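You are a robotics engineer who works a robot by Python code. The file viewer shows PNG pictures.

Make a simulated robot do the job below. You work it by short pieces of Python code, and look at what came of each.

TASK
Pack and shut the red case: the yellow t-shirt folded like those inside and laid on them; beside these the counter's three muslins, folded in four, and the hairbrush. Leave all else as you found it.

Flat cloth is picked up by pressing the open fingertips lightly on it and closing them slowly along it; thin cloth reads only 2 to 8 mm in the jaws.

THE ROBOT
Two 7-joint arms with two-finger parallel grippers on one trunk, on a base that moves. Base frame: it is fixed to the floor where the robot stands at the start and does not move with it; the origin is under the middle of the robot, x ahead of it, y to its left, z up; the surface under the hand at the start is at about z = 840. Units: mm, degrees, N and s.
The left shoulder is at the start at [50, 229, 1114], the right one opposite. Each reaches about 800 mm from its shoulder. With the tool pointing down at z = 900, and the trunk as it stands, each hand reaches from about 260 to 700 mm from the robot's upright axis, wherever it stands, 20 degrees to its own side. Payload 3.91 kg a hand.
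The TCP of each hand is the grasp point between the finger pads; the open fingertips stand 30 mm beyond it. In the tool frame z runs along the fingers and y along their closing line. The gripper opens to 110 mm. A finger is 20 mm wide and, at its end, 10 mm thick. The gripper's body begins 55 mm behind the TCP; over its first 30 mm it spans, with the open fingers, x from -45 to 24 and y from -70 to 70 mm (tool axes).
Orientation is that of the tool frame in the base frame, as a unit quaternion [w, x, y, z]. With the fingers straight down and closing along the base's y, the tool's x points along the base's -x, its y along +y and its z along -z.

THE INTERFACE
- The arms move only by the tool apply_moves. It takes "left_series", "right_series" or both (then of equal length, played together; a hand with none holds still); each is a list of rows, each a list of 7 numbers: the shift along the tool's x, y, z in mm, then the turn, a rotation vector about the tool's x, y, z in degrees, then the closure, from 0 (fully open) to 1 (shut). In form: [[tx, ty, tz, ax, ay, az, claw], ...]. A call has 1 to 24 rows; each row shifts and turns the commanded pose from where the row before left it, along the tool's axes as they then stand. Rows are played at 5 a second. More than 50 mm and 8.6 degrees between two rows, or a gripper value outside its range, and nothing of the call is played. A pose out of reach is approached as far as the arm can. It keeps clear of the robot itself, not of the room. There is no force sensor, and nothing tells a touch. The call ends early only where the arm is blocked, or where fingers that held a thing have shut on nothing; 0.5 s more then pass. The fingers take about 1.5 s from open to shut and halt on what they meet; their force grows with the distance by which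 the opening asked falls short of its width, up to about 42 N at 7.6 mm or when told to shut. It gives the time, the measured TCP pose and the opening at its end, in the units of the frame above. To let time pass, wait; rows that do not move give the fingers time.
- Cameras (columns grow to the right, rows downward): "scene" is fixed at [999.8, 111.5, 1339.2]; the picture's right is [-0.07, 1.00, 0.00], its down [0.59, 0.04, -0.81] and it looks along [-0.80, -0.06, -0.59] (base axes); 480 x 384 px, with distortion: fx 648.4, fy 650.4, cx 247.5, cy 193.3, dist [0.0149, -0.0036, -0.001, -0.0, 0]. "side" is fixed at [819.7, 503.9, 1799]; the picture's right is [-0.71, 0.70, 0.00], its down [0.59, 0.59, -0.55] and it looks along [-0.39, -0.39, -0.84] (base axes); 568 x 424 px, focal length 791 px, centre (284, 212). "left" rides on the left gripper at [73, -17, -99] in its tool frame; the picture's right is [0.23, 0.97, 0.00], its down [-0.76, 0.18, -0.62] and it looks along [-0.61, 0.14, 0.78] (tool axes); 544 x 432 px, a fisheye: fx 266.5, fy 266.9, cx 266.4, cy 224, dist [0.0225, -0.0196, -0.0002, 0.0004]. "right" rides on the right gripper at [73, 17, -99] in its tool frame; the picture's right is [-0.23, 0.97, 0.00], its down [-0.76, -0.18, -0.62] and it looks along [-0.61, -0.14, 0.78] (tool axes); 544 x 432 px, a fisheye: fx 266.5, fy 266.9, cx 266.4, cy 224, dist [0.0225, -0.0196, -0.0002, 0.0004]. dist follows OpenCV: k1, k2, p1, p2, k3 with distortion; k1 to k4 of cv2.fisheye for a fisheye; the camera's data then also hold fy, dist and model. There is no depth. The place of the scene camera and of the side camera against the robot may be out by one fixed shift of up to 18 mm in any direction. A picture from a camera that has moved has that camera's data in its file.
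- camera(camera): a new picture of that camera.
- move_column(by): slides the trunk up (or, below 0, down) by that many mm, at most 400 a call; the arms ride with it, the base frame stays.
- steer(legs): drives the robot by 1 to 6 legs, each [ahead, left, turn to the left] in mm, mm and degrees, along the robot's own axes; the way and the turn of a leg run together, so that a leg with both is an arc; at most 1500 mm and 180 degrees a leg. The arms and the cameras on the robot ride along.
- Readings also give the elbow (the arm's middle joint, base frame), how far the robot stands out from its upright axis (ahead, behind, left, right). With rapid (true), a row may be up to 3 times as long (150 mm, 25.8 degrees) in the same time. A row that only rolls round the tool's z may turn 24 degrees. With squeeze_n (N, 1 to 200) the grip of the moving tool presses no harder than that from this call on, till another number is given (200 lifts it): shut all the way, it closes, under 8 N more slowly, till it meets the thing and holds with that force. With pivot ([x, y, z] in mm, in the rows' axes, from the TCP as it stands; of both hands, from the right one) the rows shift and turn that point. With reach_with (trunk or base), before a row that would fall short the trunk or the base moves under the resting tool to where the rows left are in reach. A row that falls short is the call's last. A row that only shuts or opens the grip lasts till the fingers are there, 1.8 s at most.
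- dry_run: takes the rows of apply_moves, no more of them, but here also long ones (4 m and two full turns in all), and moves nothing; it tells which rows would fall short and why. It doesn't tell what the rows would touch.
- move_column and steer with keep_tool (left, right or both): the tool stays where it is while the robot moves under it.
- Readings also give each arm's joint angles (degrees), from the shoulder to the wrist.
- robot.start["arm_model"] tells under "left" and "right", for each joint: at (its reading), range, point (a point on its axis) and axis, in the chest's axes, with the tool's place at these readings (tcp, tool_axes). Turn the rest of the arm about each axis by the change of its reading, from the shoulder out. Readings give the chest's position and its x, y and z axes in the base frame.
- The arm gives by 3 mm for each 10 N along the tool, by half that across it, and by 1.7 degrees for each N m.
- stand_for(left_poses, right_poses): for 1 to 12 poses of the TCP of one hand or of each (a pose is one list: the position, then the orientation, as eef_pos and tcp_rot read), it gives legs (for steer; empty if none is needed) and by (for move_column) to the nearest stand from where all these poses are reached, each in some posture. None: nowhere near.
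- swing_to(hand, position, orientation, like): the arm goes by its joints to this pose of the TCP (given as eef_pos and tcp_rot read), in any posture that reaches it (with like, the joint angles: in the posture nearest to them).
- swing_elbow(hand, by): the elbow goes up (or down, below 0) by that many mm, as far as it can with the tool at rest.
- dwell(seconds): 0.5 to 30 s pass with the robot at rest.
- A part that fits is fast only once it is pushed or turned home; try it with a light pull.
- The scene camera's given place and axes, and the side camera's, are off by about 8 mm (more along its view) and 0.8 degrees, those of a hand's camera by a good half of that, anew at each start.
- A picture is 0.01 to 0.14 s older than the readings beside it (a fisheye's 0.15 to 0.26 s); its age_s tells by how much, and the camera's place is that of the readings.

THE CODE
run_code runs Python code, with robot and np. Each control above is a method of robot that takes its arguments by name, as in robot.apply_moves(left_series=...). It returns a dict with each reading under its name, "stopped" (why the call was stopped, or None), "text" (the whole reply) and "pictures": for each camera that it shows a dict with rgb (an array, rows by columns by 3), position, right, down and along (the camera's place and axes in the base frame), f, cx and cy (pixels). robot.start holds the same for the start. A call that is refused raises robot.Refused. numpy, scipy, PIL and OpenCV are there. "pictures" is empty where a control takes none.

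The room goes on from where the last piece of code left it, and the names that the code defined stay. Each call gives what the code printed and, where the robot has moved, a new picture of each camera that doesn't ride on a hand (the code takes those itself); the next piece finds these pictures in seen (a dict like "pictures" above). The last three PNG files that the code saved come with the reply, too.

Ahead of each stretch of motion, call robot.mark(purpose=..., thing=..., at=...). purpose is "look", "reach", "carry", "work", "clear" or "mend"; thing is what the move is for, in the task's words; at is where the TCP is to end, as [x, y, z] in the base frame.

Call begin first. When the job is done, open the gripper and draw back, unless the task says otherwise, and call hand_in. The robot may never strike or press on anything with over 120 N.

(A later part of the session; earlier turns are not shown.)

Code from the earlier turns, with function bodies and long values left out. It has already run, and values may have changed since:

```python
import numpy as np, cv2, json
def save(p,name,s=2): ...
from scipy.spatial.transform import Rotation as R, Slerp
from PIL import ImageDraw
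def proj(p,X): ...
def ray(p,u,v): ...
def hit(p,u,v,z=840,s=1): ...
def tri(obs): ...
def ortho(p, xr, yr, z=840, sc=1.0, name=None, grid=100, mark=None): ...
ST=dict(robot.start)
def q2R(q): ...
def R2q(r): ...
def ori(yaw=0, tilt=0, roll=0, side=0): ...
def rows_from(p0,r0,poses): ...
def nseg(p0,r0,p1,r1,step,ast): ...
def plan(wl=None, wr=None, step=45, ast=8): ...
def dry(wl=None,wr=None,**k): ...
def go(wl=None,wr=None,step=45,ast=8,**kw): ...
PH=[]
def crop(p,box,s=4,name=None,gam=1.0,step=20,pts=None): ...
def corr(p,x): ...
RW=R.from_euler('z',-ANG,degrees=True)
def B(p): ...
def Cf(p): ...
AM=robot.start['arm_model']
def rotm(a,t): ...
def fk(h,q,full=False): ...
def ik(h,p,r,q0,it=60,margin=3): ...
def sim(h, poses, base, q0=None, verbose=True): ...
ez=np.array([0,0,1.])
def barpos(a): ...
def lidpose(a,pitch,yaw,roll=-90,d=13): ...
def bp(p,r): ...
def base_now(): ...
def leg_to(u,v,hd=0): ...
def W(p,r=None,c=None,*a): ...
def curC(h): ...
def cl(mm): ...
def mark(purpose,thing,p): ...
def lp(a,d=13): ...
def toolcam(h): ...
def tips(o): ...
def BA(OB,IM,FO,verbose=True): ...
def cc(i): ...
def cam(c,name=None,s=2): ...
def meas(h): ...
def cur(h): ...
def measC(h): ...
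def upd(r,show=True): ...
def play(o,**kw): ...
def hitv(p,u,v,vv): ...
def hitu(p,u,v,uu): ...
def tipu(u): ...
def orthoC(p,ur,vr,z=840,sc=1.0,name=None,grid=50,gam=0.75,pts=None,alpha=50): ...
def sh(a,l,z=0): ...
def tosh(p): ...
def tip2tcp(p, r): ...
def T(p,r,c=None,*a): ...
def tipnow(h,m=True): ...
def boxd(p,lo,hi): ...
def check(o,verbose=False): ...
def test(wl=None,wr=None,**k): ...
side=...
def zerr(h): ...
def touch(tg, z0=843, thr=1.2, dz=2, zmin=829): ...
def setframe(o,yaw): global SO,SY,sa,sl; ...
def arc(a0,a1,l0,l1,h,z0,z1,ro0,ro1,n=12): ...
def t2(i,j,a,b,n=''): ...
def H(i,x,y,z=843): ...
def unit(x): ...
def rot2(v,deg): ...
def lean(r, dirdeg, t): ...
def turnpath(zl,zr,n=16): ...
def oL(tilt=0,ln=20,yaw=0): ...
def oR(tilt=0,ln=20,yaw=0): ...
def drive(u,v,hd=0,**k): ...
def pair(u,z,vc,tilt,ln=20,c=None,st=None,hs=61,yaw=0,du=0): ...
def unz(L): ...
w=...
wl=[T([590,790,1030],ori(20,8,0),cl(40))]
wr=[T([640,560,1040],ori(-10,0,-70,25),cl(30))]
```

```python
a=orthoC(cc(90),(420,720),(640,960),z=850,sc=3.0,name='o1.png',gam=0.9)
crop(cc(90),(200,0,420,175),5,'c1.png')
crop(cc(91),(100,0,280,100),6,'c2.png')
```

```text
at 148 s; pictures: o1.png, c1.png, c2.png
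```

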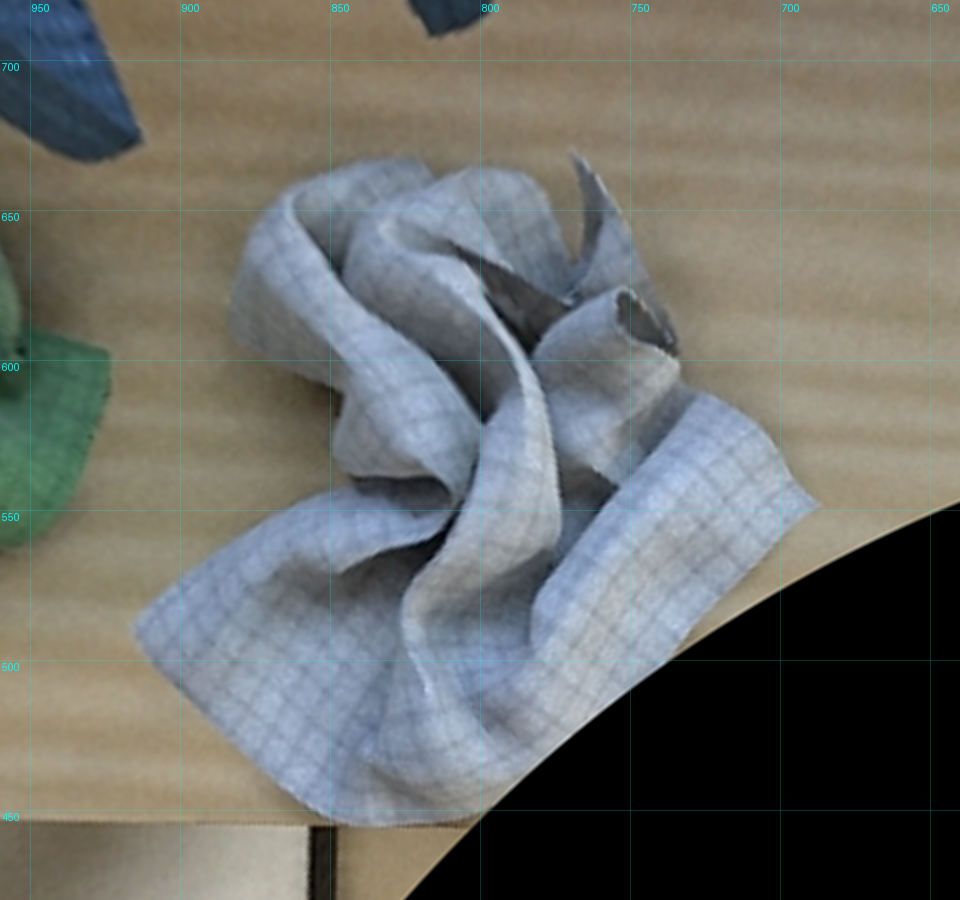

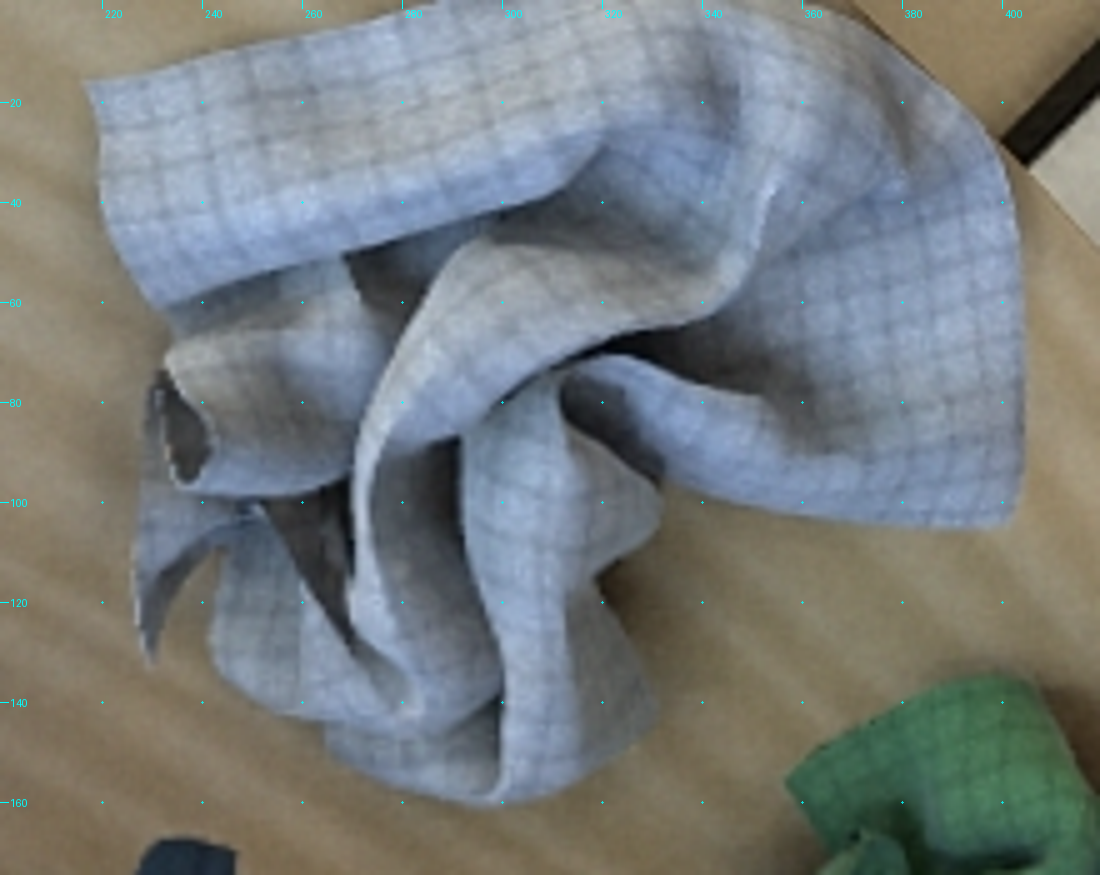

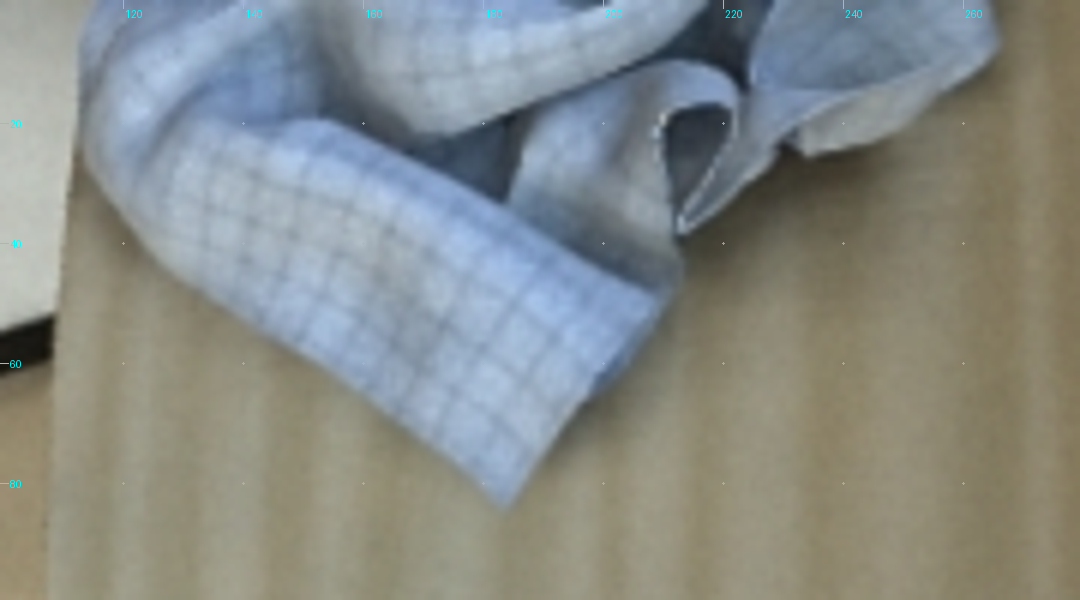

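```python
t2(90,91,(217.3,15.3),(183.5,84),'A')
for z in (841,850,860): print(z,H(90,2*217.3,2*15.3,z).round(1),H(91,367,168,z).round(1),H(90,2*403.5,2*104.5,z).round(1))
ims=[]
for i in (2,22,38,58,90):
    ims.append(orthoC(cc(i),(430,700),(650,950),z=842,sc=1.2,gam=0.8))
    print(i,Cf(PH[i]['position']).round())
side(ims[:3],'a.png'); side(ims[3:],'b.png')
print(robot.start['arm_model']['left'])
print({k:v for k,v in ST.items() if 'stand' in k or 'out' in k}); print(list(ST.keys()))
```

```text
A [553.3 685.1 834.4] 0.5
841 [551.9 685.5 841. ] [554.9 683.6 841. ] [509.2 924.1 841. ]
850 [550.6 686.9 850. ] [557.1 680.7 850. ] [509.2 918.6 850. ]
860 [549.3 688.5 860. ] [559.5 677.4 860. ] [509.2 912.4 860. ]
2 [ 614.  793. 1342.]
22 [ 600.  542. 1221.]
38 [ 564.  613. 1122.]
58 [ 745.  614. 1148.]
90 [ 511.  743. 1148.]
{'at': [123.31, 61.15, -99.24, 123.6, -65.48, 97.95, -117.61], 'range': [[-66.0, 170.0], [-23.0, 147.0], [-147.0, 147.0], [2.0, 144.0], [-164.0, 164.0], [-115.0, 115.0], [-172.0, 172.0]], 'point': [[50.0, 164.6, 0.0], [50.0, 229.0, 0.0], [87.5, 310.5, 24.6], [191.2, 491.0, 89.0], [250.3, 415.7, 110.3], [342.5, 235.9, 138.2], [342.4, 235.9, 83.2]], 'axis': [[0.0, -1.0, 0.0], [-0.5491, 0.0, 0.8357], [-0.4033, -0.8758, -0.265], [0.4244, 0.0775, -0.9021], [-0.4521, 0.8814, -0.1369], [0.8899, 0.4561, -0.0022], [0.0026, -0.0002, 1.0]], 'slides': [False, False, False, False, False, False, False], 'tcp': [342.1, 235.9, -51.8], 'tool_axes': [[-1.0, 0.0084, 0.0026], [0.0084, 1.0, 0.0002], [-0.0026, 0.0002, -1.0]]}
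{'stands out': [430.0, 300.0, 550.0, 440.0], "left joints allow a turn about the tool's z of": [80.0, -260.0], "right joints allow a turn about the tool's z of": [240.0, -160.0]}
['stopped', 'text', 't', 'left_eef_pos', 'left_tcp_rot', 'left_opening', 'left_joint angles', 'left_elbow', 'right_eef_pos', 'right_tcp_rot', 'right_opening', 'right_joint angles', 'right_elbow', 'trunk travel left (down, up)', 'robot x, y, heading', 'stands out', 'chest position', 'chest axes', 'pictures', 'arm_model', "left joints allow a turn about the tool's z of", "right joints allow a turn about the tool's z of"]
at 148 s; pictures: a.png, b.png
```

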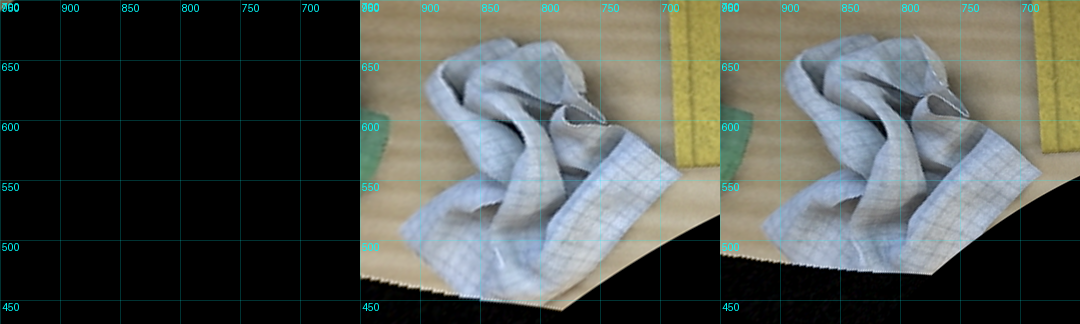

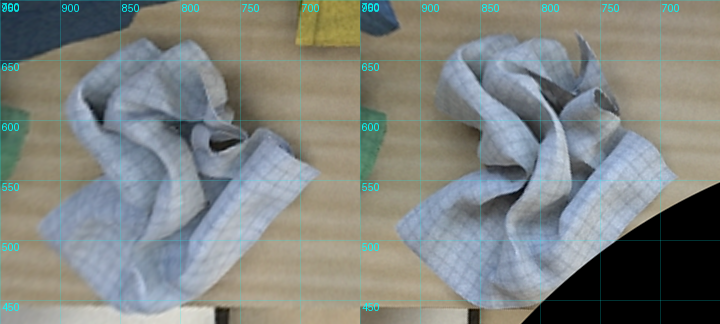

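```python
import io,contextlib
def bar(c,psi,half,z,tilt=0,ln=15,cw=None,st=None,fw=0,lnL=None,lnR=None,dz=-2):
    l=rot2([0,1,0],psi); c=np.array([c[0],c[1],0.]); a=() if st is None else (st,)
    rl=lean(oL(tilt,ln if lnL is None else lnL,psi),0,fw); rr=lean(oR(tilt,ln if lnR is None else lnR,psi),0,fw)
    return T(c+half*l+ez*z,rl,cw,*a),T(c-half*l+ez*(z+dz),rr,cw,*a)
def simpath(o,base=None,q0=None,dzc=0):
    b=base_now() if base is None else base; Rb=R.from_euler('z',b[3],degrees=True); res={}
    for h in o:
        q=np.array(ST[h+'_joint angles']) if q0 is None else q0[h]; es=[];ms=[];els=[]; rg=np.array(AM[h]['range'])
        for p,r,c in o[h]:
            q,e,el=ik(h,Rb.inv().apply(Cf(p)-np.array(b[:3])),Rb.inv()*RW.inv()*r,q); es.append(e); ms.append(np.minimum(q-rg[:,0],rg[:,1]-q)); els.append(Rb.apply(el)+np.array(b[:3]))
        res[h]=(np.array(es),np.array(ms),np.array(els),q)
    return res
print(base_now())
pA=np.array([553,685,0.]); pB=np.array([509,919,0.])
pre=[(T([516,905,843],ori(46,0,0),cl(27)),T([553,700,843],ori(-47,0,0),cl(27)))]
for psi in (-90,-60,-45,45,60,90):
  for s in (1,-1):
    f=rot2([1,0,0],psi)*s; cm=np.array([660,560,0.])   # fold line centre
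    ws=pre+[bar((570,780),0,130,980,10),bar((620,660),psi/2,140,1150,0,fw=10),bar(cm-f*150,psi,145,1140,0,fw=10),bar(cm,psi,145,1000,0,fw=5),bar(cm-f*150,psi,145,855,15*s,fw=0)]
    wl,wr=unz(ws); o=plan(wl,wr); r=simpath(o)
    print(psi,s,{h:(round(r[h][0].max(),1),int(r[h][0].argmax()),len(r[h][0]),r[h][1].min(0).round()) for h in r})
    with contextlib.redirect_stdout(io.StringIO()) as ss: check(o)
    print('   ',ss.getvalue().strip().split('\n')[-1])
```

```text
(np.float64(262.87757840828584), np.float64(558.8947564346937), 1115.0, -0.09999999999999964)
-90 1 {'left': (np.float64(7.8), 3, 35, array([51., 20., 46.,  3., 64.,  3., 20.])), 'right': (np.float64(27.3), 34, 35, array([15.,  3., 40., 11., 50.,  3., 54.]))}
    hands apart 50 (row 5)
-90 -1 {'left': (np.float64(79.3), 37, 38, array([52.,  3., 50.,  3., 64.,  3., 30.])), 'right': (np.float64(64.8), 37, 38, array([17.,  9., 36.,  3., 61., 23., 50.]))}
    hands apart 50 (row 5)
-60 1 {'left': (np.float64(7.8), 3, 32, array([54., 42., 50.,  3., 64.,  3., 61.])), 'right': (np.float64(14.0), 26, 32, array([16.,  3., 40.,  3., 67., 29., 59.]))}
    hands apart 50 (row 5)
-60 -1 {'left': (np.float64(77.2), 35, 36, array([55.,  3.,  3.,  3., 64.,  3., 39.])), 'right': (np.float64(21.2), 31, 36, array([33.,  9., 40.,  3., 67., 21., 93.]))}
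    hands apart 50 (row 5)
-45 1 {'left': (np.float64(7.8), 3, 31, array([58., 45., 50.,  3., 64.,  3., 82.])), 'right': (np.float64(28.3), 27, 31, array([19.,  9., 40.,  3., 56., 23., 67.]))}
    hands apart 50 (row 5)
-45 -1 {'left': (np.float64(95.8), 29, 35, array([56.,  5.,  3.,  3., 64.,  3., 51.])), 'right': (np.float64(10.7), 29, 35, array([ 36.,   9.,  40.,   3.,  78.,  23., 121.]))}
    hands apart 50 (row 5)
45 1 {'left': (np.float64(29.7), 30, 34, array([28., 15., 44.,  3., 54., 10., 69.])), 'right': (np.float64(0.0), 29, 34, array([49.,  9., 40., 27., 83.,  7., 82.]))}
    hands apart 50 (row 5)
45 -1 {'left': (np.float64(11.3), 27, 33, array([52., 45., 50.,  3., 64., 10., 82.])), 'right': (np.float64(94.7), 27, 33, array([49.,  4.,  3.,  3., 83.,  3., 51.]))}
    hands apart 50 (row 5)
60 1 {'left': (np.float64(14.8), 29, 35, array([25.,  3., 43.,  3., 64., 10., 59.])), 'right': (np.float64(0.1), 30, 35, array([50.,  9., 40., 27., 83.,  3., 61.]))}
    hands apart 50 (row 5)
60 -1 {'left': (np.float64(22.0), 28, 33, array([50., 45., 50.,  3., 64., 10., 82.])), 'right': (np.float64(77.5), 32, 33, array([50.,  9., 40., 17., 83.,  9., 55.]))}
    hands apart 50 (row 5)
90 1 {'left': (np.float64(25.4), 35, 36, array([26.,  3., 43.,  3., 51.,  3., 50.])), 'right': (np.float64(0.2), 31, 36, array([51.,  9., 40., 27., 83.,  3., 20.]))}
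    hands apart 50 (row 5)
90 -1 {'left': (np.float64(66.0), 33, 34, array([34., 33., 50.,  3., 59., 11., 47.])), 'right': (np.float64(81.1), 33, 34, array([51.,  3., 40., 14., 70.,  6., 31.]))}
    hands apart 50 (row 5)
at 148 s; pictures: none, as the robot has not moved
```

```python
print(ST['trunk travel left (down, up)'])
def score(ws,base,start=None):
    wl,wr=unz(ws); o=plan(wl,wr); r=simpath(o,base)
    n0=len(plan(wl[:1],wr[:1])['left'])
    return {h:(round(float(r[h][0][n0-1:].max()),1),[int(x) for x in r[h][1][n0-1:].min(0)]) for h in r}
for zc in (1215,1315):
 for psi,s in ((-90,1),(-60,1),(-45,1),(-45,-1),(45,1),(45,-1),(60,1),(90,1),(0,1),(0,-1)):
    f=rot2([1,0,0],psi)*s; cm=np.array([670,560,0.])+f*60
    ws=pre+[bar((590,780),0,130,980,10),bar((620,660),psi/2,140,1150,0,fw=10),bar(cm-f*150,psi,145,1140,0,fw=10),bar(cm,psi,145,1000,0,fw=10),bar(cm-f*150,psi,145,855,15*s,fw=0)]
    print(zc,psi,s,score(ws,(263,559,zc,0)))
```

```text
[-335.0, 168.0]
1215 -90 1 {'left': (0.2, [63, 10, 33, 10, 46, 9, 16]), 'right': (24.7, [34, 3, 27, 3, 58, 24, 30])}
1215 -60 1 {'left': (0.1, [62, 32, 33, 10, 46, 14, 57]), 'right': (36.8, [34, 6, 30, 3, 28, 8, 79])}
1215 -45 1 {'left': (0.0, [62, 43, 33, 10, 46, 18, 79]), 'right': (27.6, [39, 6, 30, 3, 7, 4, 101])}
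1215 -45 -1 {'left': (31.8, [62, 8, 33, 3, 46, 19, 58]), 'right': (40.0, [46, 6, 30, 3, 44, 16, 103])}
1215 45 1 {'left': (27.9, [54, 42, 33, 3, 11, 6, 88]), 'right': (0.0, [55, 6, 30, 27, 64, 22, 79])}
1215 45 -1 {'left': (41.1, [57, 47, 33, 3, 46, 17, 88]), 'right': (32.9, [55, 6, 30, 3, 64, 21, 58])}
1215 60 1 {'left': (37.5, [52, 27, 33, 3, 24, 4, 74]), 'right': (0.1, [56, 6, 30, 27, 64, 18, 57])}
1215 90 1 {'left': (37.0, [51, 3, 32, 3, 46, 12, 38]), 'right': (0.2, [58, 6, 30, 27, 64, 11, 16])}
1215 0 1 {'left': (0.0, [58, 47, 33, 6, 26, 23, 88]), 'right': (0.0, [49, 6, 29, 7, 25, 34, 141])}
1215 0 -1 {'left': (0.2, [60, 47, 33, 7, 46, 23, 88]), 'right': (0.3, [50, 6, 30, 7, 64, 34, 116])}
1315 -90 1 {'left': (6.5, [71, 7, 26, 15, 35, 19, 3]), 'right': (4.6, [64, 3, 21, 3, 34, 18, 30])}
1315 -60 1 {'left': (0.1, [71, 30, 26, 19, 35, 26, 49]), 'right': (30.5, [61, 3, 22, 3, 16, 21, 65])}
1315 -45 1 {'left': (0.0, [71, 42, 26, 18, 35, 30, 73]), 'right': (39.8, [59, 3, 22, 3, 3, 21, 92])}
1315 -45 -1 {'left': (54.6, [71, 16, 26, 17, 35, 29, 62]), 'right': (28.4, [59, 3, 22, 3, 19, 20, 108])}
1315 45 1 {'left': (55.5, [80, 37, 26, 3, 3, 8, 94]), 'right': (0.1, [60, 3, 22, 28, 48, 37, 72])}
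1315 45 -1 {'left': (29.5, [80, 51, 26, 3, 18, 14, 97]), 'right': (56.1, [60, 3, 22, 17, 48, 34, 62])}
1315 60 1 {'left': (61.0, [82, 26, 26, 3, 3, 5, 69]), 'right': (0.1, [61, 3, 22, 30, 48, 32, 47])}
1315 90 1 {'left': (74.8, [81, 6, 26, 3, 28, 3, 41]), 'right': (7.1, [64, 3, 22, 15, 48, 24, 3])}
1315 0 1 {'left': (4.9, [71, 52, 26, 3, 12, 36, 97]), 'right': (4.9, [57, 3, 22, 3, 10, 45, 140])}
1315 0 -1 {'left': (0.2, [71, 46, 26, 10, 35, 36, 97]), 'right': (0.2, [58, 3, 22, 11, 48, 47, 106])}
at 148 s; pictures: none, as the robot has not moved
```

```python
def lns(psi,base=8,k=14): 
    s=np.sin(np.radians(psi)); return dict(lnL=base-(-s)*0-(8 if psi>0 else k*1.5)*abs(s)*(1 if psi>0 else 1), lnR=0)
def bar2(c,psi,half,z,tilt=0,cw=None,st=None,fn=0,ff=15,ln=0):
    # near hand leans fn ahead, far hand ff ahead
    l=rot2([0,1,0],psi); c=np.array([c[0],c[1],0.]); a=() if st is None else (st,)
    k=(1-np.sin(np.radians(psi)))/2   # 1: left is far
    rl=lean(oL(tilt,ln,psi),0,fn+(ff-fn)*k); rr=lean(oR(tilt,ln,psi),0,fn+(ff-fn)*(1-k))
    return T(c+half*l+ez*z,rl,cw,*a),T(c-half*l+ez*(z-2),rr,cw,*a)
for bu in (200,):
 for zc in (1115,1190):
  for psi,s in ((-90,1),(-90,-1),(-60,1),(-45,1),(-45,-1),(45,1),(45,-1),(60,1),(90,1),(90,-1)):
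    f=rot2([1,0,0],psi)*s; cm=np.array([660,560,0.])+f*70
    ws=pre+[bar2((590,780),0,130,980,5),bar2((620,660),psi/2,140,1150,0,fn=10,ff=20),bar2(cm-f*150,psi,145,1140,0,fn=10,ff=25),bar2(cm,psi,145,1000,0,ff=20),bar2(cm-f*150,psi,145,855,15*s,ff=10)]
    sc=score(ws,(bu,559,zc,0))
    with contextlib.redirect_stdout(io.StringIO()) as ss:
        bn=base_now; base_now=lambda:(bu,559,zc,0); check(plan(*unz(ws))); base_now=bn
    print(bu,zc,psi,s,sc,ss.getvalue().strip().split('\n')[-1])
```

```text
200 1115 -90 1 {'left': (0.1, [52, 15, 43, 14, 66, 12, 34]), 'right': (0.3, [25, 4, 27, 20, 83, 23, 78])} hands apart 49 (row 6)
200 1115 -90 -1 {'left': (27.0, [52, 3, 43, 14, 59, 12, 37]), 'right': (0.3, [24, 11, 15, 11, 77, 23, 80])} hands apart 44 (row 24)
200 1115 -60 1 {'left': (0.1, [51, 28, 43, 14, 63, 10, 74]), 'right': (0.0, [27, 11, 30, 20, 82, 21, 89])} hands apart 49 (row 6)
200 1115 -45 1 {'left': (0.1, [50, 35, 43, 14, 57, 9, 81]), 'right': (0.0, [29, 11, 31, 16, 71, 20, 100])} hands apart 49 (row 6)
200 1115 -45 -1 {'left': (24.0, [50, 8, 43, 11, 66, 9, 65]), 'right': (0.1, [36, 11, 33, 19, 83, 18, 124])} hands apart 49 (row 6)
200 1115 45 1 {'left': (0.0, [37, 34, 38, 14, 66, 4, 81]), 'right': (0.1, [43, 11, 39, 35, 60, 20, 89])} hands apart 49 (row 6)
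200 1115 45 -1 {'left': (0.1, [45, 50, 43, 14, 66, 4, 81]), 'right': (23.1, [43, 8, 38, 12, 76, 20, 66])} hands apart 49 (row 6)
200 1115 60 1 {'left': (0.0, [35, 24, 37, 14, 66, 5, 81]), 'right': (0.1, [44, 11, 40, 47, 68, 20, 74])} hands apart 49 (row 6)
200 1115 90 1 {'left': (0.0, [33, 8, 34, 14, 66, 6, 73]), 'right': (0.1, [46, 11, 40, 46, 76, 20, 34])} hands apart 49 (row 6)
200 1115 90 -1 {'left': (0.1, [35, 26, 29, 11, 66, 6, 76]), 'right': (28.4, [46, 3, 40, 23, 43, 20, 37])} hands apart 42 (row 23)
200 1190 -90 1 {'left': (0.1, [59, 16, 37, 17, 57, 20, 31]), 'right': (0.2, [36, 4, 24, 17, 76, 28, 72])} hands apart 49 (row 6)
200 1190 -90 -1 {'left': (33.4, [59, 3, 37, 17, 38, 20, 39]), 'right': (0.3, [35, 9, 13, 16, 59, 28, 72])} hands apart 49 (row 6)
200 1190 -60 1 {'left': (0.1, [58, 29, 37, 17, 57, 18, 77]), 'right': (0.0, [36, 9, 26, 19, 68, 27, 85])} hands apart 49 (row 6)
200 1190 -45 1 {'left': (0.1, [57, 37, 37, 17, 49, 17, 84]), 'right': (0.0, [37, 9, 25, 18, 57, 27, 96])} hands apart 49 (row 6)
200 1190 -45 -1 {'left': (14.9, [57, 11, 37, 17, 57, 17, 70]), 'right': (0.1, [43, 9, 31, 16, 76, 25, 118])} hands apart 49 (row 6)
200 1190 45 1 {'left': (0.0, [47, 34, 33, 15, 52, 12, 84]), 'right': (0.1, [48, 9, 32, 39, 52, 27, 92])} hands apart 49 (row 6)
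200 1190 45 -1 {'left': (0.1, [53, 49, 37, 15, 57, 12, 84]), 'right': (16.0, [48, 9, 34, 17, 69, 27, 70])} hands apart 49 (row 6)
200 1190 60 1 {'left': (0.0, [45, 23, 33, 13, 57, 12, 84]), 'right': (0.1, [49, 9, 34, 46, 63, 28, 78])} hands apart 49 (row 6)
200 1190 90 1 {'left': (0.0, [44, 8, 31, 10, 57, 12, 70]), 'right': (0.1, [51, 9, 34, 46, 72, 28, 31])} hands apart 49 (row 6)
200 1190 90 -1 {'left': (0.1, [46, 25, 26, 10, 57, 12, 71]), 'right': (34.5, [51, 3, 34, 22, 40, 28, 40])} hands apart 49 (row 6)
at 148 s; pictures: none, as the robot has not moved
```

```python
def bodies(h,q,b):
    Rb=R.from_euler('z',b[3],degrees=True); Tt,A,pts,ax=fk(h,q,True); f=lambda x: Rb.apply(x)+np.array(b[:3])
    arm=np.vstack([np.linspace(pts[1],pts[3],6),np.linspace(pts[3],pts[5],8),np.linspace(pts[5],Tt-100*A[:,2],3)])
    body=np.array([Tt+A@np.array(x) for x in [(xx,yy,zz) for xx in(-45,-10,24) for yy in(-70,-35,0,35,70) for zz in(-55,-80,-105)]+[(88,17*(1 if h=='right' else -1)+s,-99+t) for s in(-15,15) for t in(-20,15)]])
    return f(arm),f(body)
WALLS={'front':((660,-315,840),(682,228,956)),'rightw':((660,-316,840),(978,-303,956)),'back':((956,-315,840),(980,228,956)),'div':((670,-44,840),(970,226,912)),'lid':((945,-315,950),(1040,228,1290)),'room':((445,-900,0),(1100,-378,2500))}
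def clear2(o,b,q0=None,skip=0):
    Rb=R.from_euler('z',b[3],degrees=True); out={}; S={}
    for h in o:
        q=np.array(ST[h+'_joint angles']) if q0 is None else q0[h]; d={k:1e9 for k in WALLS}; me=0; S[h]=[]; rg=np.array(AM[h]['range']); mm=np.full(7,999.)
        for i,(p,r,c) in enumerate(o[h]):
            q,e,el=ik(h,Rb.inv().apply(Cf(p)-np.array(b[:3])),Rb.inv()*RW.inv()*r,q)
            if i<skip: continue
            me=max(me,e); arm,body=bodies(h,q,b); S[h].append((arm,body)); mm=np.minimum(mm,np.minimum(q-rg[:,0],rg[:,1]-q))
            for k,(lo,hi) in WALLS.items(): d[k]=min(d[k],boxd(arm,lo,hi).min()-52,boxd(body,lo,hi).min())
        out[h]=dict(ik=round(me,1),**{k:int(v) for k,v in d.items() if v<80},m=[int(x) for x in mm])
    if len(o)==2:
        out['apart']=int(min(min(np.linalg.norm(a[0][6:,None]-c[0][None,6:],axis=-1).min()-96,np.linalg.norm(a[1][:,None]-c[1][None],axis=-1).min(),np.linalg.norm(a[0][6:,None]-c[1][None],axis=-1).min()-48,np.linalg.norm(a[1][:,None]-c[0][None,6:],axis=-1).min()-48) for a,c in zip(S['left'],S['right'])))
    return out
for b in ((263,150,1115,0),(290,120,1115,0),(263,120,1115,-15),(263,150,1115,-25)):
  for lnL,lnR in ((25,15),(32,8)):
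    st0=bar((640,b[1]),0,62,1130,10,lnL=lnL,lnR=lnR)
    ws=[st0,bar((760,-135),0,62,1130,20,lnL=lnL,lnR=lnR),bar((890,-135),0,62,1040,30,lnL=lnL,lnR=lnR),bar((890,-135),0,62,1000,30,lnL=lnL,lnR=lnR),bar((750,-135),0,62,872,0,lnL=lnL,lnR=lnR)]
    o=plan(*unz(ws)); n0=len(plan(*unz(ws[:1]))['left'])
    print(b,lnL,lnR,clear2(o,b,skip=n0))
```

```text
(263, 150, 1115, 0) 25 15 {'left': {'ik': np.float64(306.3), 'front': 28, 'div': 72, 'm': [3, 3, 43, 26, 53, 42, 150]}, 'right': {'ik': np.float64(0.0), 'front': 0, 'rightw': 31, 'lid': 29, 'room': -21, 'm': [35, 65, 32, 34, 91, 25, 93]}, 'apart': 39}
(263, 150, 1115, 0) 32 8 {'left': {'ik': np.float64(273.2), 'front': 23, 'div': 67, 'm': [3, 3, 47, 24, 61, 49, 138]}, 'right': {'ik': np.float64(0.0), 'front': 0, 'rightw': 46, 'lid': 33, 'room': -20, 'm': [42, 61, 42, 35, 77, 19, 102]}, 'apart': 44}
(290, 120, 1115, 0) 25 15 {'left': {'ik': np.float64(286.5), 'front': 39, 'm': [3, 3, 44, 22, 57, 39, 149]}, 'right': {'ik': np.float64(0.0), 'front': 0, 'rightw': 31, 'lid': 29, 'room': -52, 'm': [32, 66, 30, 29, 87, 26, 102]}, 'apart': 38}
(290, 120, 1115, 0) 32 8 {'left': {'ik': np.float64(242.6), 'front': 13, 'div': 58, 'm': [3, 3, 46, 23, 62, 51, 136]}, 'right': {'ik': np.float64(0.0), 'front': 0, 'rightw': 46, 'lid': 33, 'room': -52, 'm': [36, 62, 34, 31, 76, 21, 110]}, 'apart': 44}
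(263, 120, 1115, -15) 25 15 {'left': {'ik': np.float64(0.0), 'front': 0, 'div': 22, 'lid': 23, 'm': [69, 32, 74, 24, 47, 11, 145]}, 'right': {'ik': np.float64(0.1), 'front': 0, 'rightw': 31, 'lid': 29, 'room': -13, 'm': [43, 47, 42, 47, 91, 30, 89]}, 'apart': 38}
(263, 120, 1115, -15) 32 8 {'left': {'ik': np.float64(0.0), 'front': 0, 'div': 13, 'lid': 18, 'm': [72, 36, 76, 21, 48, 18, 143]}, 'right': {'ik': np.float64(0.0), 'front': 0, 'rightw': 46, 'lid': 33, 'room': 0, 'm': [37, 42, 33, 48, 90, 33, 96]}, 'apart': 44}
(263, 150, 1115, -25) 25 15 {'left': {'ik': np.float64(120.8), 'front': 0, 'div': 42, 'lid': 36, 'm': [3, 3, 48, 17, 63, 39, 149]}, 'right': {'ik': np.float64(0.3), 'front': 0, 'rightw': 31, 'lid': 29, 'room': 40, 'm': [48, 23, 49, 15, 92, 27, 69]}, 'apart': 38}
(263, 150, 1115, -25) 32 8 {'left': {'ik': np.float64(113.3), 'front': 0, 'div': 35, 'lid': 30, 'm': [3, 3, 48, 15, 68, 47, 147]}, 'right': {'ik': np.float64(0.1), 'front': 0, 'rightw': 46, 'lid': 33, 'room': 56, 'm': [36, 26, 33, 27, 99, 34, 78]}, 'apart': 44}
at 148 s; pictures: none, as the robot has not moved
```

```python
pB=np.array([509,920,0.]); eB=unit(np.array([-60,-62,0.])); nB=rot2(eB,90)
pA=np.array([553,685,0.]); eA=unit(np.array([-0.69,0.72,0.])); nA=rot2(eA,-90)
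print(nB,nA)
gB=pB+13*eB+9*nB; gA=pA+13*eA+8*nA
yB=np.degrees(np.arctan2(eB[1],eB[0]))%360-180; yA=np.degrees(np.arctan2(eA[1],eA[0]))-180
print(gB,gA,yB,yA)
mark('reach','checked muslin',gB+ez*915)
drive(200,559)
print(base_now())
wl=[T(gB+ez*885,ori(yB,0,0),cl(26))]; wr=[T(gA+ez*887,ori(yA,0,0),cl(24))]
if test(wl,wr):
    go(wl,wr)
    pl=cam('left','l.png'); pr=cam('right','r.png')
```

```text
[ 0.71860214 -0.69542143  0.        ] [0.72198821 0.69190536 0.        ]
[506.42694072 904.39937931   0.        ] [549.78113592 699.92108957   0.        ] 45.93919094573559 -46.21887523513129
t 148.9 stop None | L [ 523.   789.6 1061. ] 39.3 | R [ 575.4  548.  1072.5] 30.4 | base [ 202.8  556.8 1114.9    0. ]
(np.float64(202.828227369898), np.float64(556.7958424611171), 1114.9, 0.0)
left ik 0.0 case 540 (row 0) lid 652 wall/counter -1 q [  98.   90. -100.  133.  -92.   88.  -91.]
right ik 0.0 case 238 (row 2) lid 371 wall/counter 132 q [ 103.  -11. -103.   85.  -76.   76.  -41.]
hands apart 55 (row 5)
6 rows: every row is in reach
t 150.7 stop None | L [505.9 904.7 914.4] 26.3 | R [549.1 699.5 916.7] 24.4 | base [ 202.4  556.7 1115.8    0. ]
  left err [-0.5  0.3 -0.6] 0.4 joints [95.4, 89.2, -98.1, 132.9, -91.7, 88.4, -90.3] elbow [ 276. 1097. 1115.]
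  right err [-0.6 -0.5 -0.3] 0.1 joints [102.5, -10.9, -103.3, 85.6, -76.2, 75.7, -40.4] elbow [ 547.  406. 1176.]
pic 92 left [ 468.  840. 1013.]
pic 93 right [ 511.  764. 1016.]
at 151 s; pictures: scene, side, l.png, r.png
```

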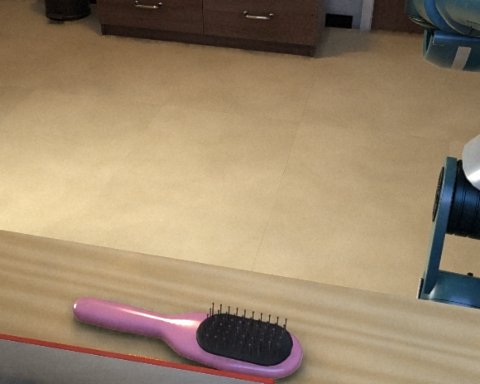

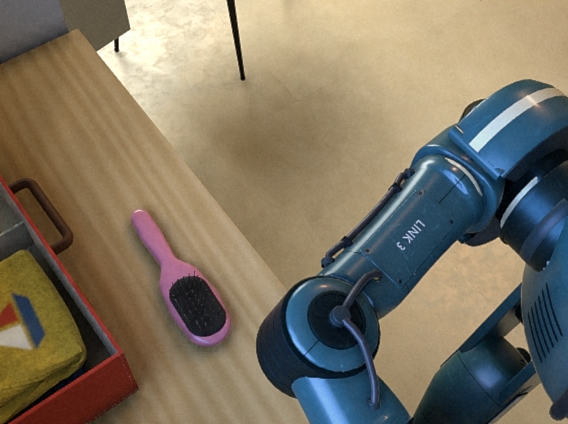

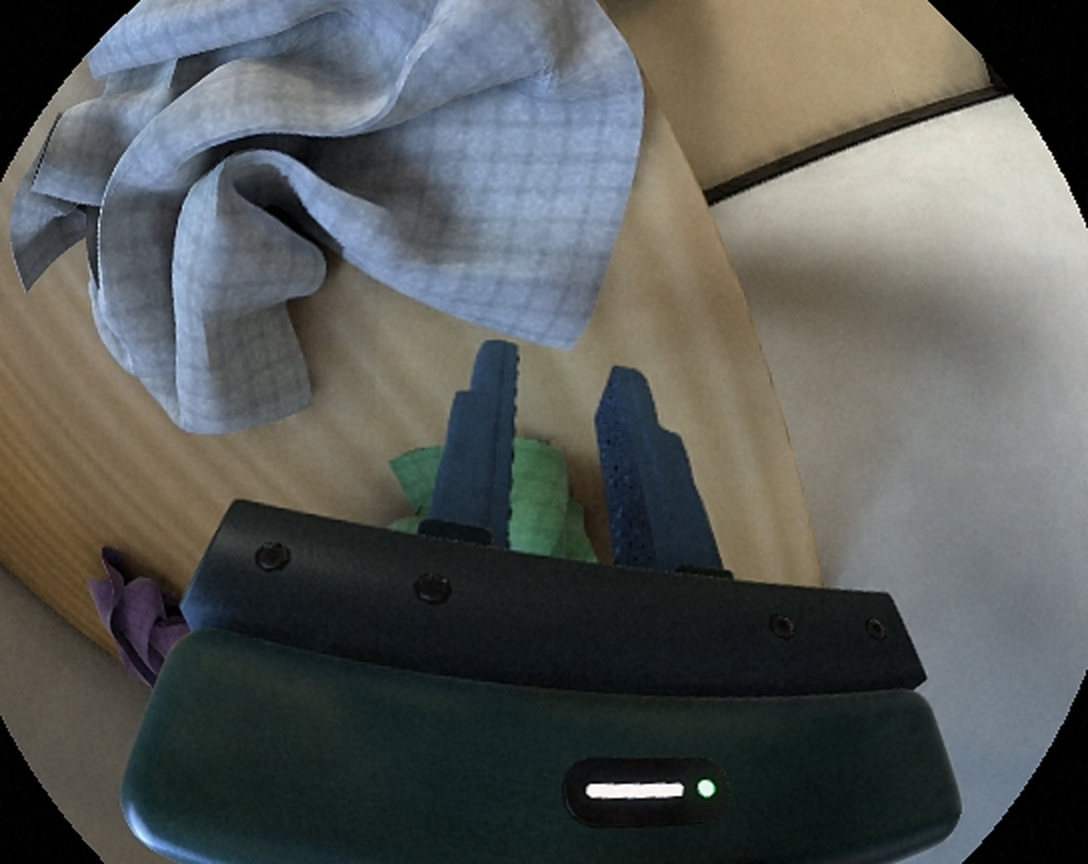

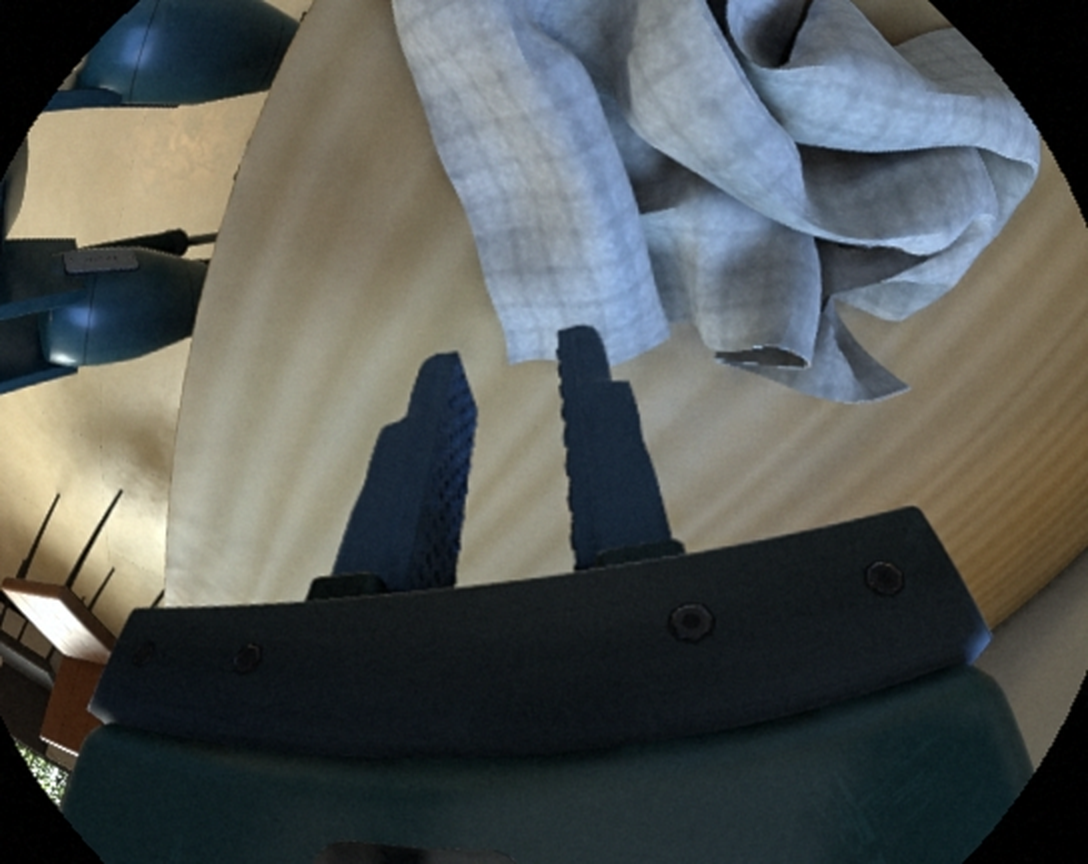

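```python
print(ST['stands out'])
def foot(g,r,op):
    x=r.apply([1,0,0]); y=r.apply([0,1,0]); g=np.array([g[0],g[1],0.])
    return [[g+sx*10*x+s*(op/2+t)*y for sx,t in ((-1,0),(1,0),(1,10),(-1,10),(-1,0))] for s in (-1,1)]
def ov(i,c,half=60,z=843,sc=4,polys=(),gam=0.9,grid=20):
    ur=(c[0]-half,c[0]+half); vr=(c[1]-half,c[1]+half)
    im=orthoC(cc(i),ur,vr,z=z,sc=sc,grid=grid,gam=gam); d=ImageDraw.Draw(im)
    for P in polys: d.line([((vr[1]-q[1])*sc,(ur[1]-q[0])*sc) for q in P],fill=(255,0,0),width=1)
    return im
side([ov(92,gB,polys=foot(gB,ori(yB),26)),ov(93,gA,polys=foot(gA,ori(yA),24))],'a.png')
print(H(92,572,350),H(93,509,364))
t2(92,90,(286,175),(403,104.5),'B'); t2(93,91,(254.5,182),(183.5,84),'A'); t2(93,90,(254.5,182),(217.3,15.3),'A')
```

```text
[410.0, 300.0, 600.0, 300.0]
[505.54051148 918.38730698 843.        ] [556.86048927 678.82379323 843.        ]
B [508.7 926.4 832.9] 2.5
A [556.4 681.  847.2] 0.4
A [549.8 690.4 867.4] 1.4
at 151 s; pictures: a.png
```

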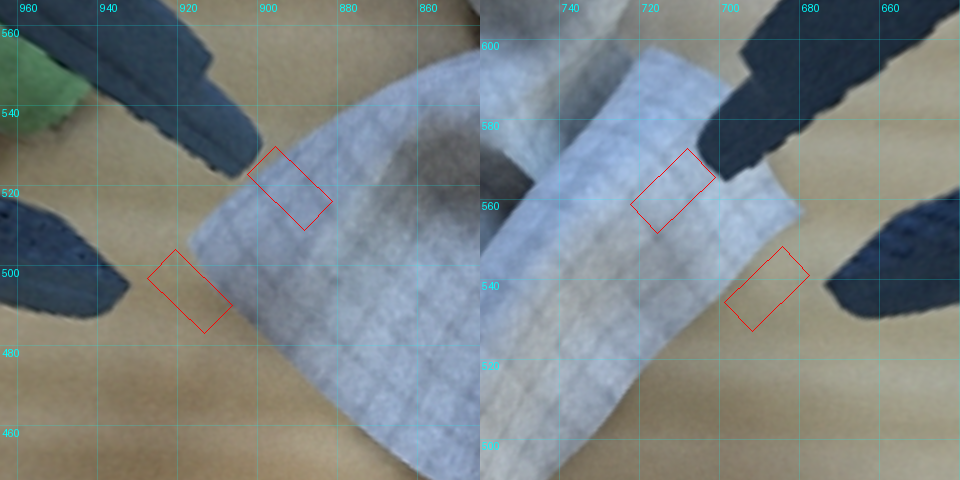

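```python
def pinch(g,r,n,op,z0=None,shift=7,rows=6):
    # g,r,n,op: dicts by hand
    z0=z0 or {'left':840.5,'right':842.5}
    z=touch({h:(g[h],r[h],cl(op[h])) for h in g},z0={h:z0[h] for h in g},thr=1.0,dz=2)
    w={h:[T(np.r_[g[h][:2],z[h]+0.5]+shift*n[h],r[h],1.0,-rows)] for h in g}
    go(w.get('left'),w.get('right'))
    return z
gB=gB-2.5*nB+2*eB; gA=gA-4*eA-1.5*nA
mark('reach','checked muslin',gB+ez*871)
zt=pinch({'left':gB,'right':gA},{'left':ori(yB),'right':ori(yA)},{'left':nB,'right':nA},{'left':26,'right':24},shift=6)
pl=cam('left','l.png'); pr=cam('right','r.png')
```

```text
left cmd 840.5 give 1.3 tip [502.5 904.6 841.1] | right cmd 842.5 give 2.2 tip [551.1 695.7 844.4] | 
t 153.6 stop None | L [507.2 900.5 871.5] 0.0 | R [555.4 699.8 874.4] 0.0 | base [ 202.4  556.7 1115.7    0. ]
  left err [-0.4 -0.1  0.5] 0.4 joints [89.4, 87.4, -101.6, 132.0, -98.3, 81.3, -88.9] elbow [ 285. 1095. 1111.]
  right err [-0.4 -0.4  1.4] 0.3 joints [98.1, -12.0, -107.3, 83.7, -79.7, 72.1, -40.8] elbow [ 549.  412. 1152.]
pic 94 left [469. 835. 970.]
pic 95 right [517. 764. 973.]
at 154 s; pictures: scene, side, l.png, r.png
```

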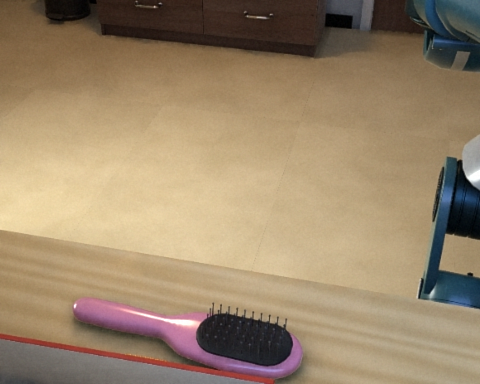

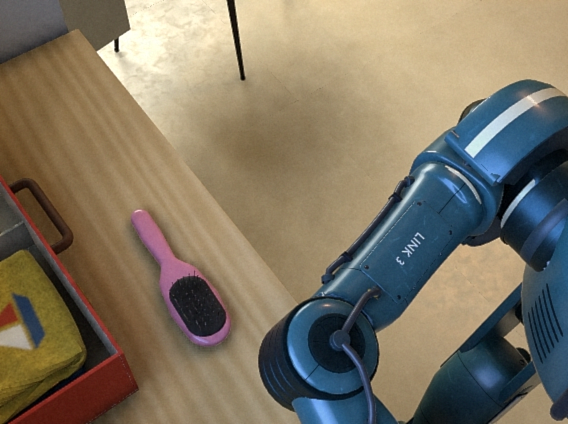

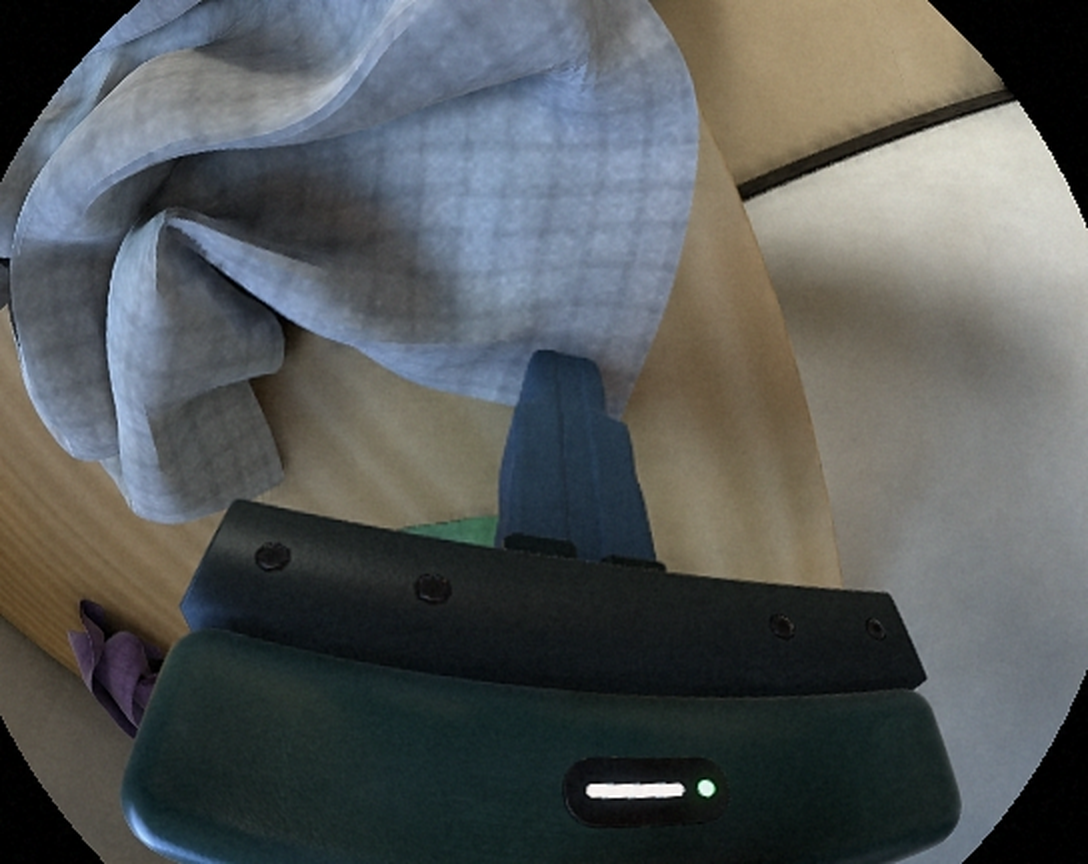

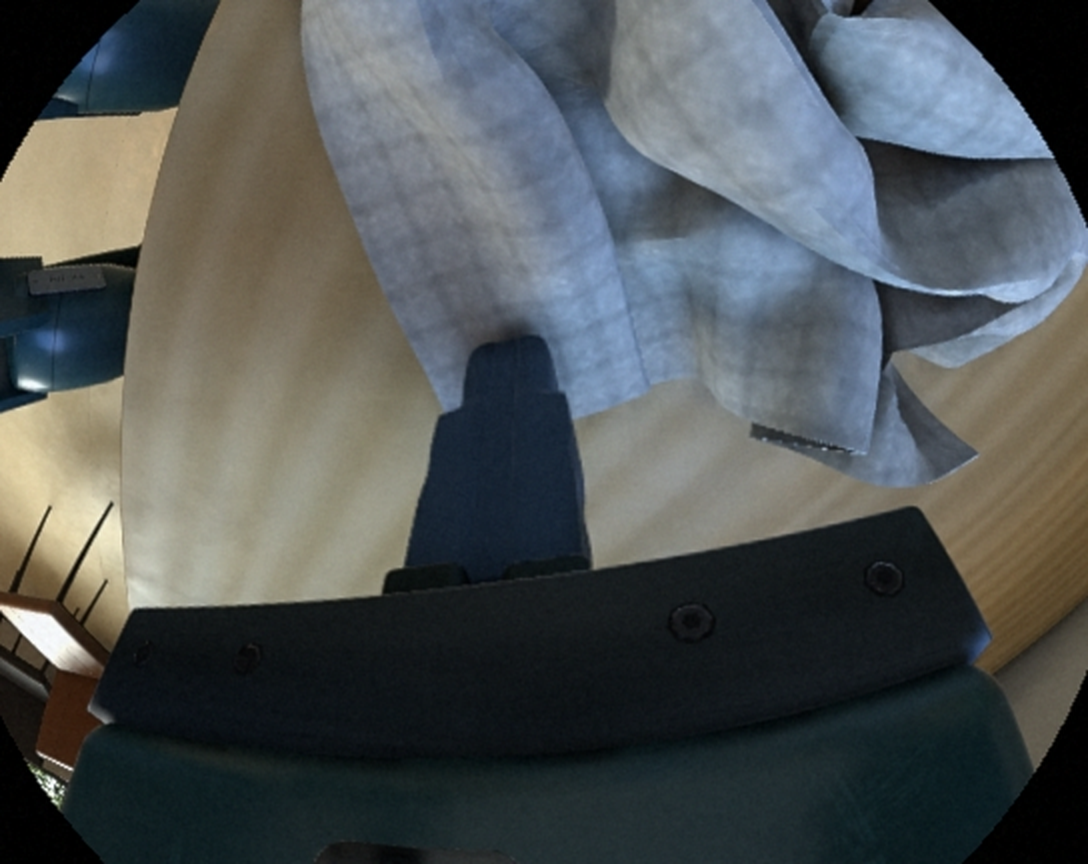

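```python
side([ov(92,gB,70,sc=3.5),ov(94,gB,70,sc=3.5)],'a.png')
side([ov(93,gA,70,sc=3.5),ov(95,gA,70,sc=3.5)],'b.png')
side([crop(cc(94),(220,130,350,230),4),crop(cc(95),(190,130,330,230),4)],'c.png')
print(ST['text'])
```

```text
t: 153.6
left_eef_pos: [634.7, 815.6, 871.5]
left_tcp_rot: [-0.001, -0.321, 0.947, 0.003]
left_opening: 0.0
left_joint angles: [89.4, 87.4, -101.6, 132.0, -98.3, 81.3, -88.9]
left_elbow: [444.0, 1041.1, 1111.0]
right_eef_pos: [652.7, 610.0, 874.4]
right_tcp_rot: [0.001, 0.461, 0.887, 0.002]
right_opening: 0.0
right_joint angles: [98.1, -12.0, -107.3, 83.7, -79.7, 72.1, -40.8]
right_elbow: [603.8, 326.0, 1152.0]
left joints allow a turn about the tool's z of: [80.0, -260.0]
right joints allow a turn about the tool's z of: [220.0, -130.0]
trunk travel left (down, up): [-335.0, 168.0]
robot x, y, heading: [282.5, 520.7, -8.5]
stands out: [410.0, 300.0, 600.0, 300.0]
chest position: [282.3, 521.7, 1115.7]
chest axes: [[0.989, -0.1481, 0.0003], [0.1481, 0.989, 0.0001], [-0.0003, -0.0001, 1.0]]
at 154 s; pictures: a.png, b.png, c.png
```

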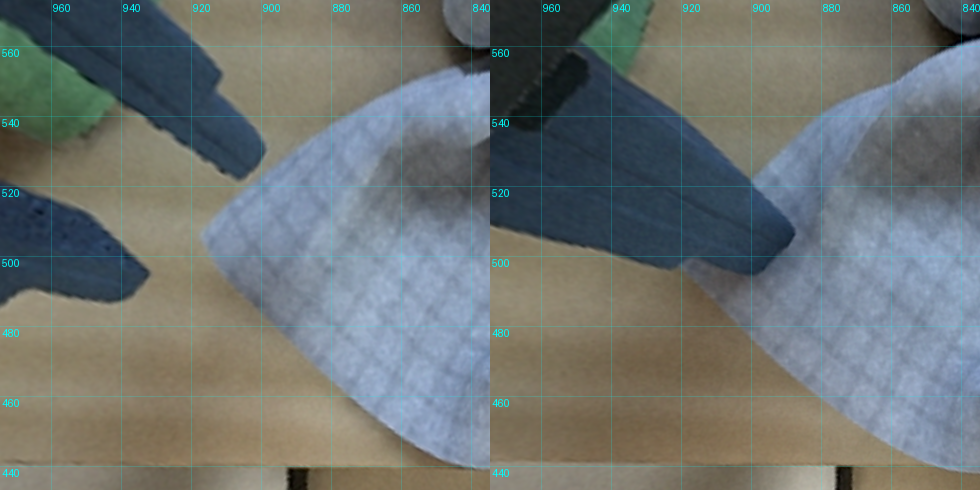

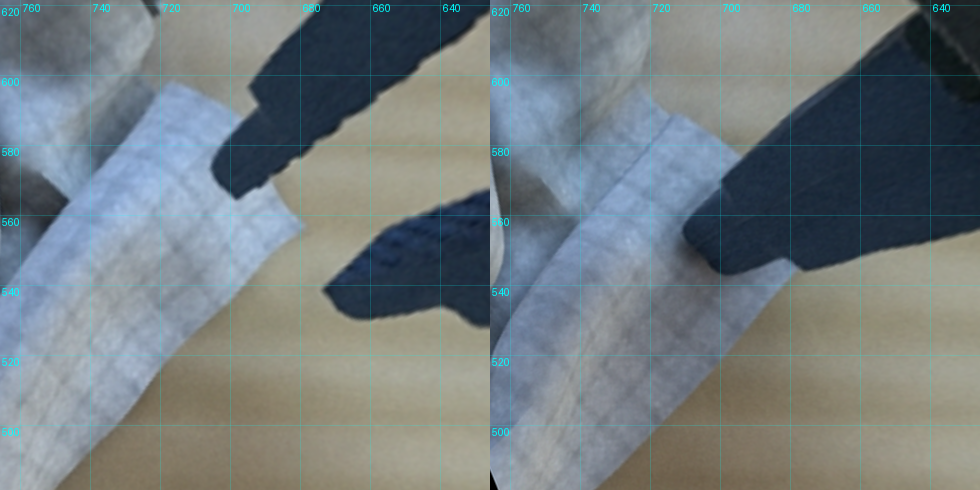

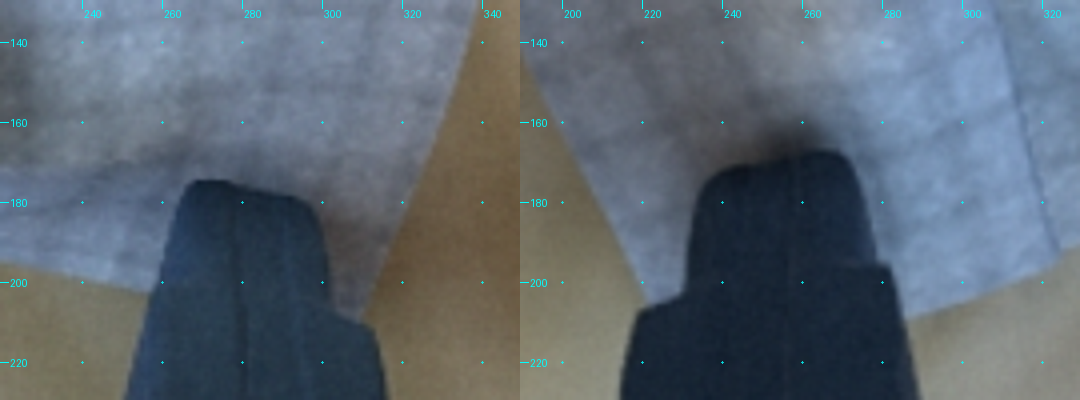

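```python
tL=tipnow('left',False); tR=tipnow('right',False); print(tL,tR)
gB=np.r_[tL[:2],0]+10*nB; gA=np.r_[tR[:2],0]-34*nA+7*nA
mark('mend','checked muslin',gB+ez*886)
wl=[T(tL,ori(yB),1.0,-3),T(tL+ez*8,ori(yB),1.0,-1),T(gB+ez*858,ori(yB),cl(50),-4)]
wr=[T(tR-34*nA,ori(yA),1.0,-3),T(tR-34*nA+ez*8,ori(yA),1.0,-1),T(gA+ez*861,ori(yA),cl(50),-4)]
go(wl,wr)
pl=cam('left'); pr=cam('right'); i=len(PH)-2
side([ov(i,gB,70,sc=3.5,polys=foot(gB,ori(yB),50)),ov(i+1,gA,70,sc=3.5,polys=foot(gA,ori(yA),50))],'a.png')
save(PH[i],'l.png',2); save(PH[i+1],'r.png',2)
```

```text
[507.55120536 900.52820003 841.        ] [555.79770429 700.14671089 843.        ]
t 155.5 stop None | L [515.2 893.6 888.5] 49.9 | R [536.8 680.6 891.2] 50.1 | base [ 202.5  556.8 1115.7    0. ]
  left err [ 0.4 -0.   0.5] 0.3 joints [91.0, 85.7, -99.3, 131.7, -95.6, 84.0, -87.8] elbow [ 295. 1095. 1113.]
  right err [ 0.5 -0.8  0.2] 0.2 joints [100.9, -8.5, -105.9, 91.6, -79.3, 72.6, -36.7] elbow [ 552.  394. 1168.]
pic 96 left [477. 829. 987.]
pic 97 right [498. 746. 990.]
at 156 s; pictures: scene, side, a.png, l.png, r.png
```

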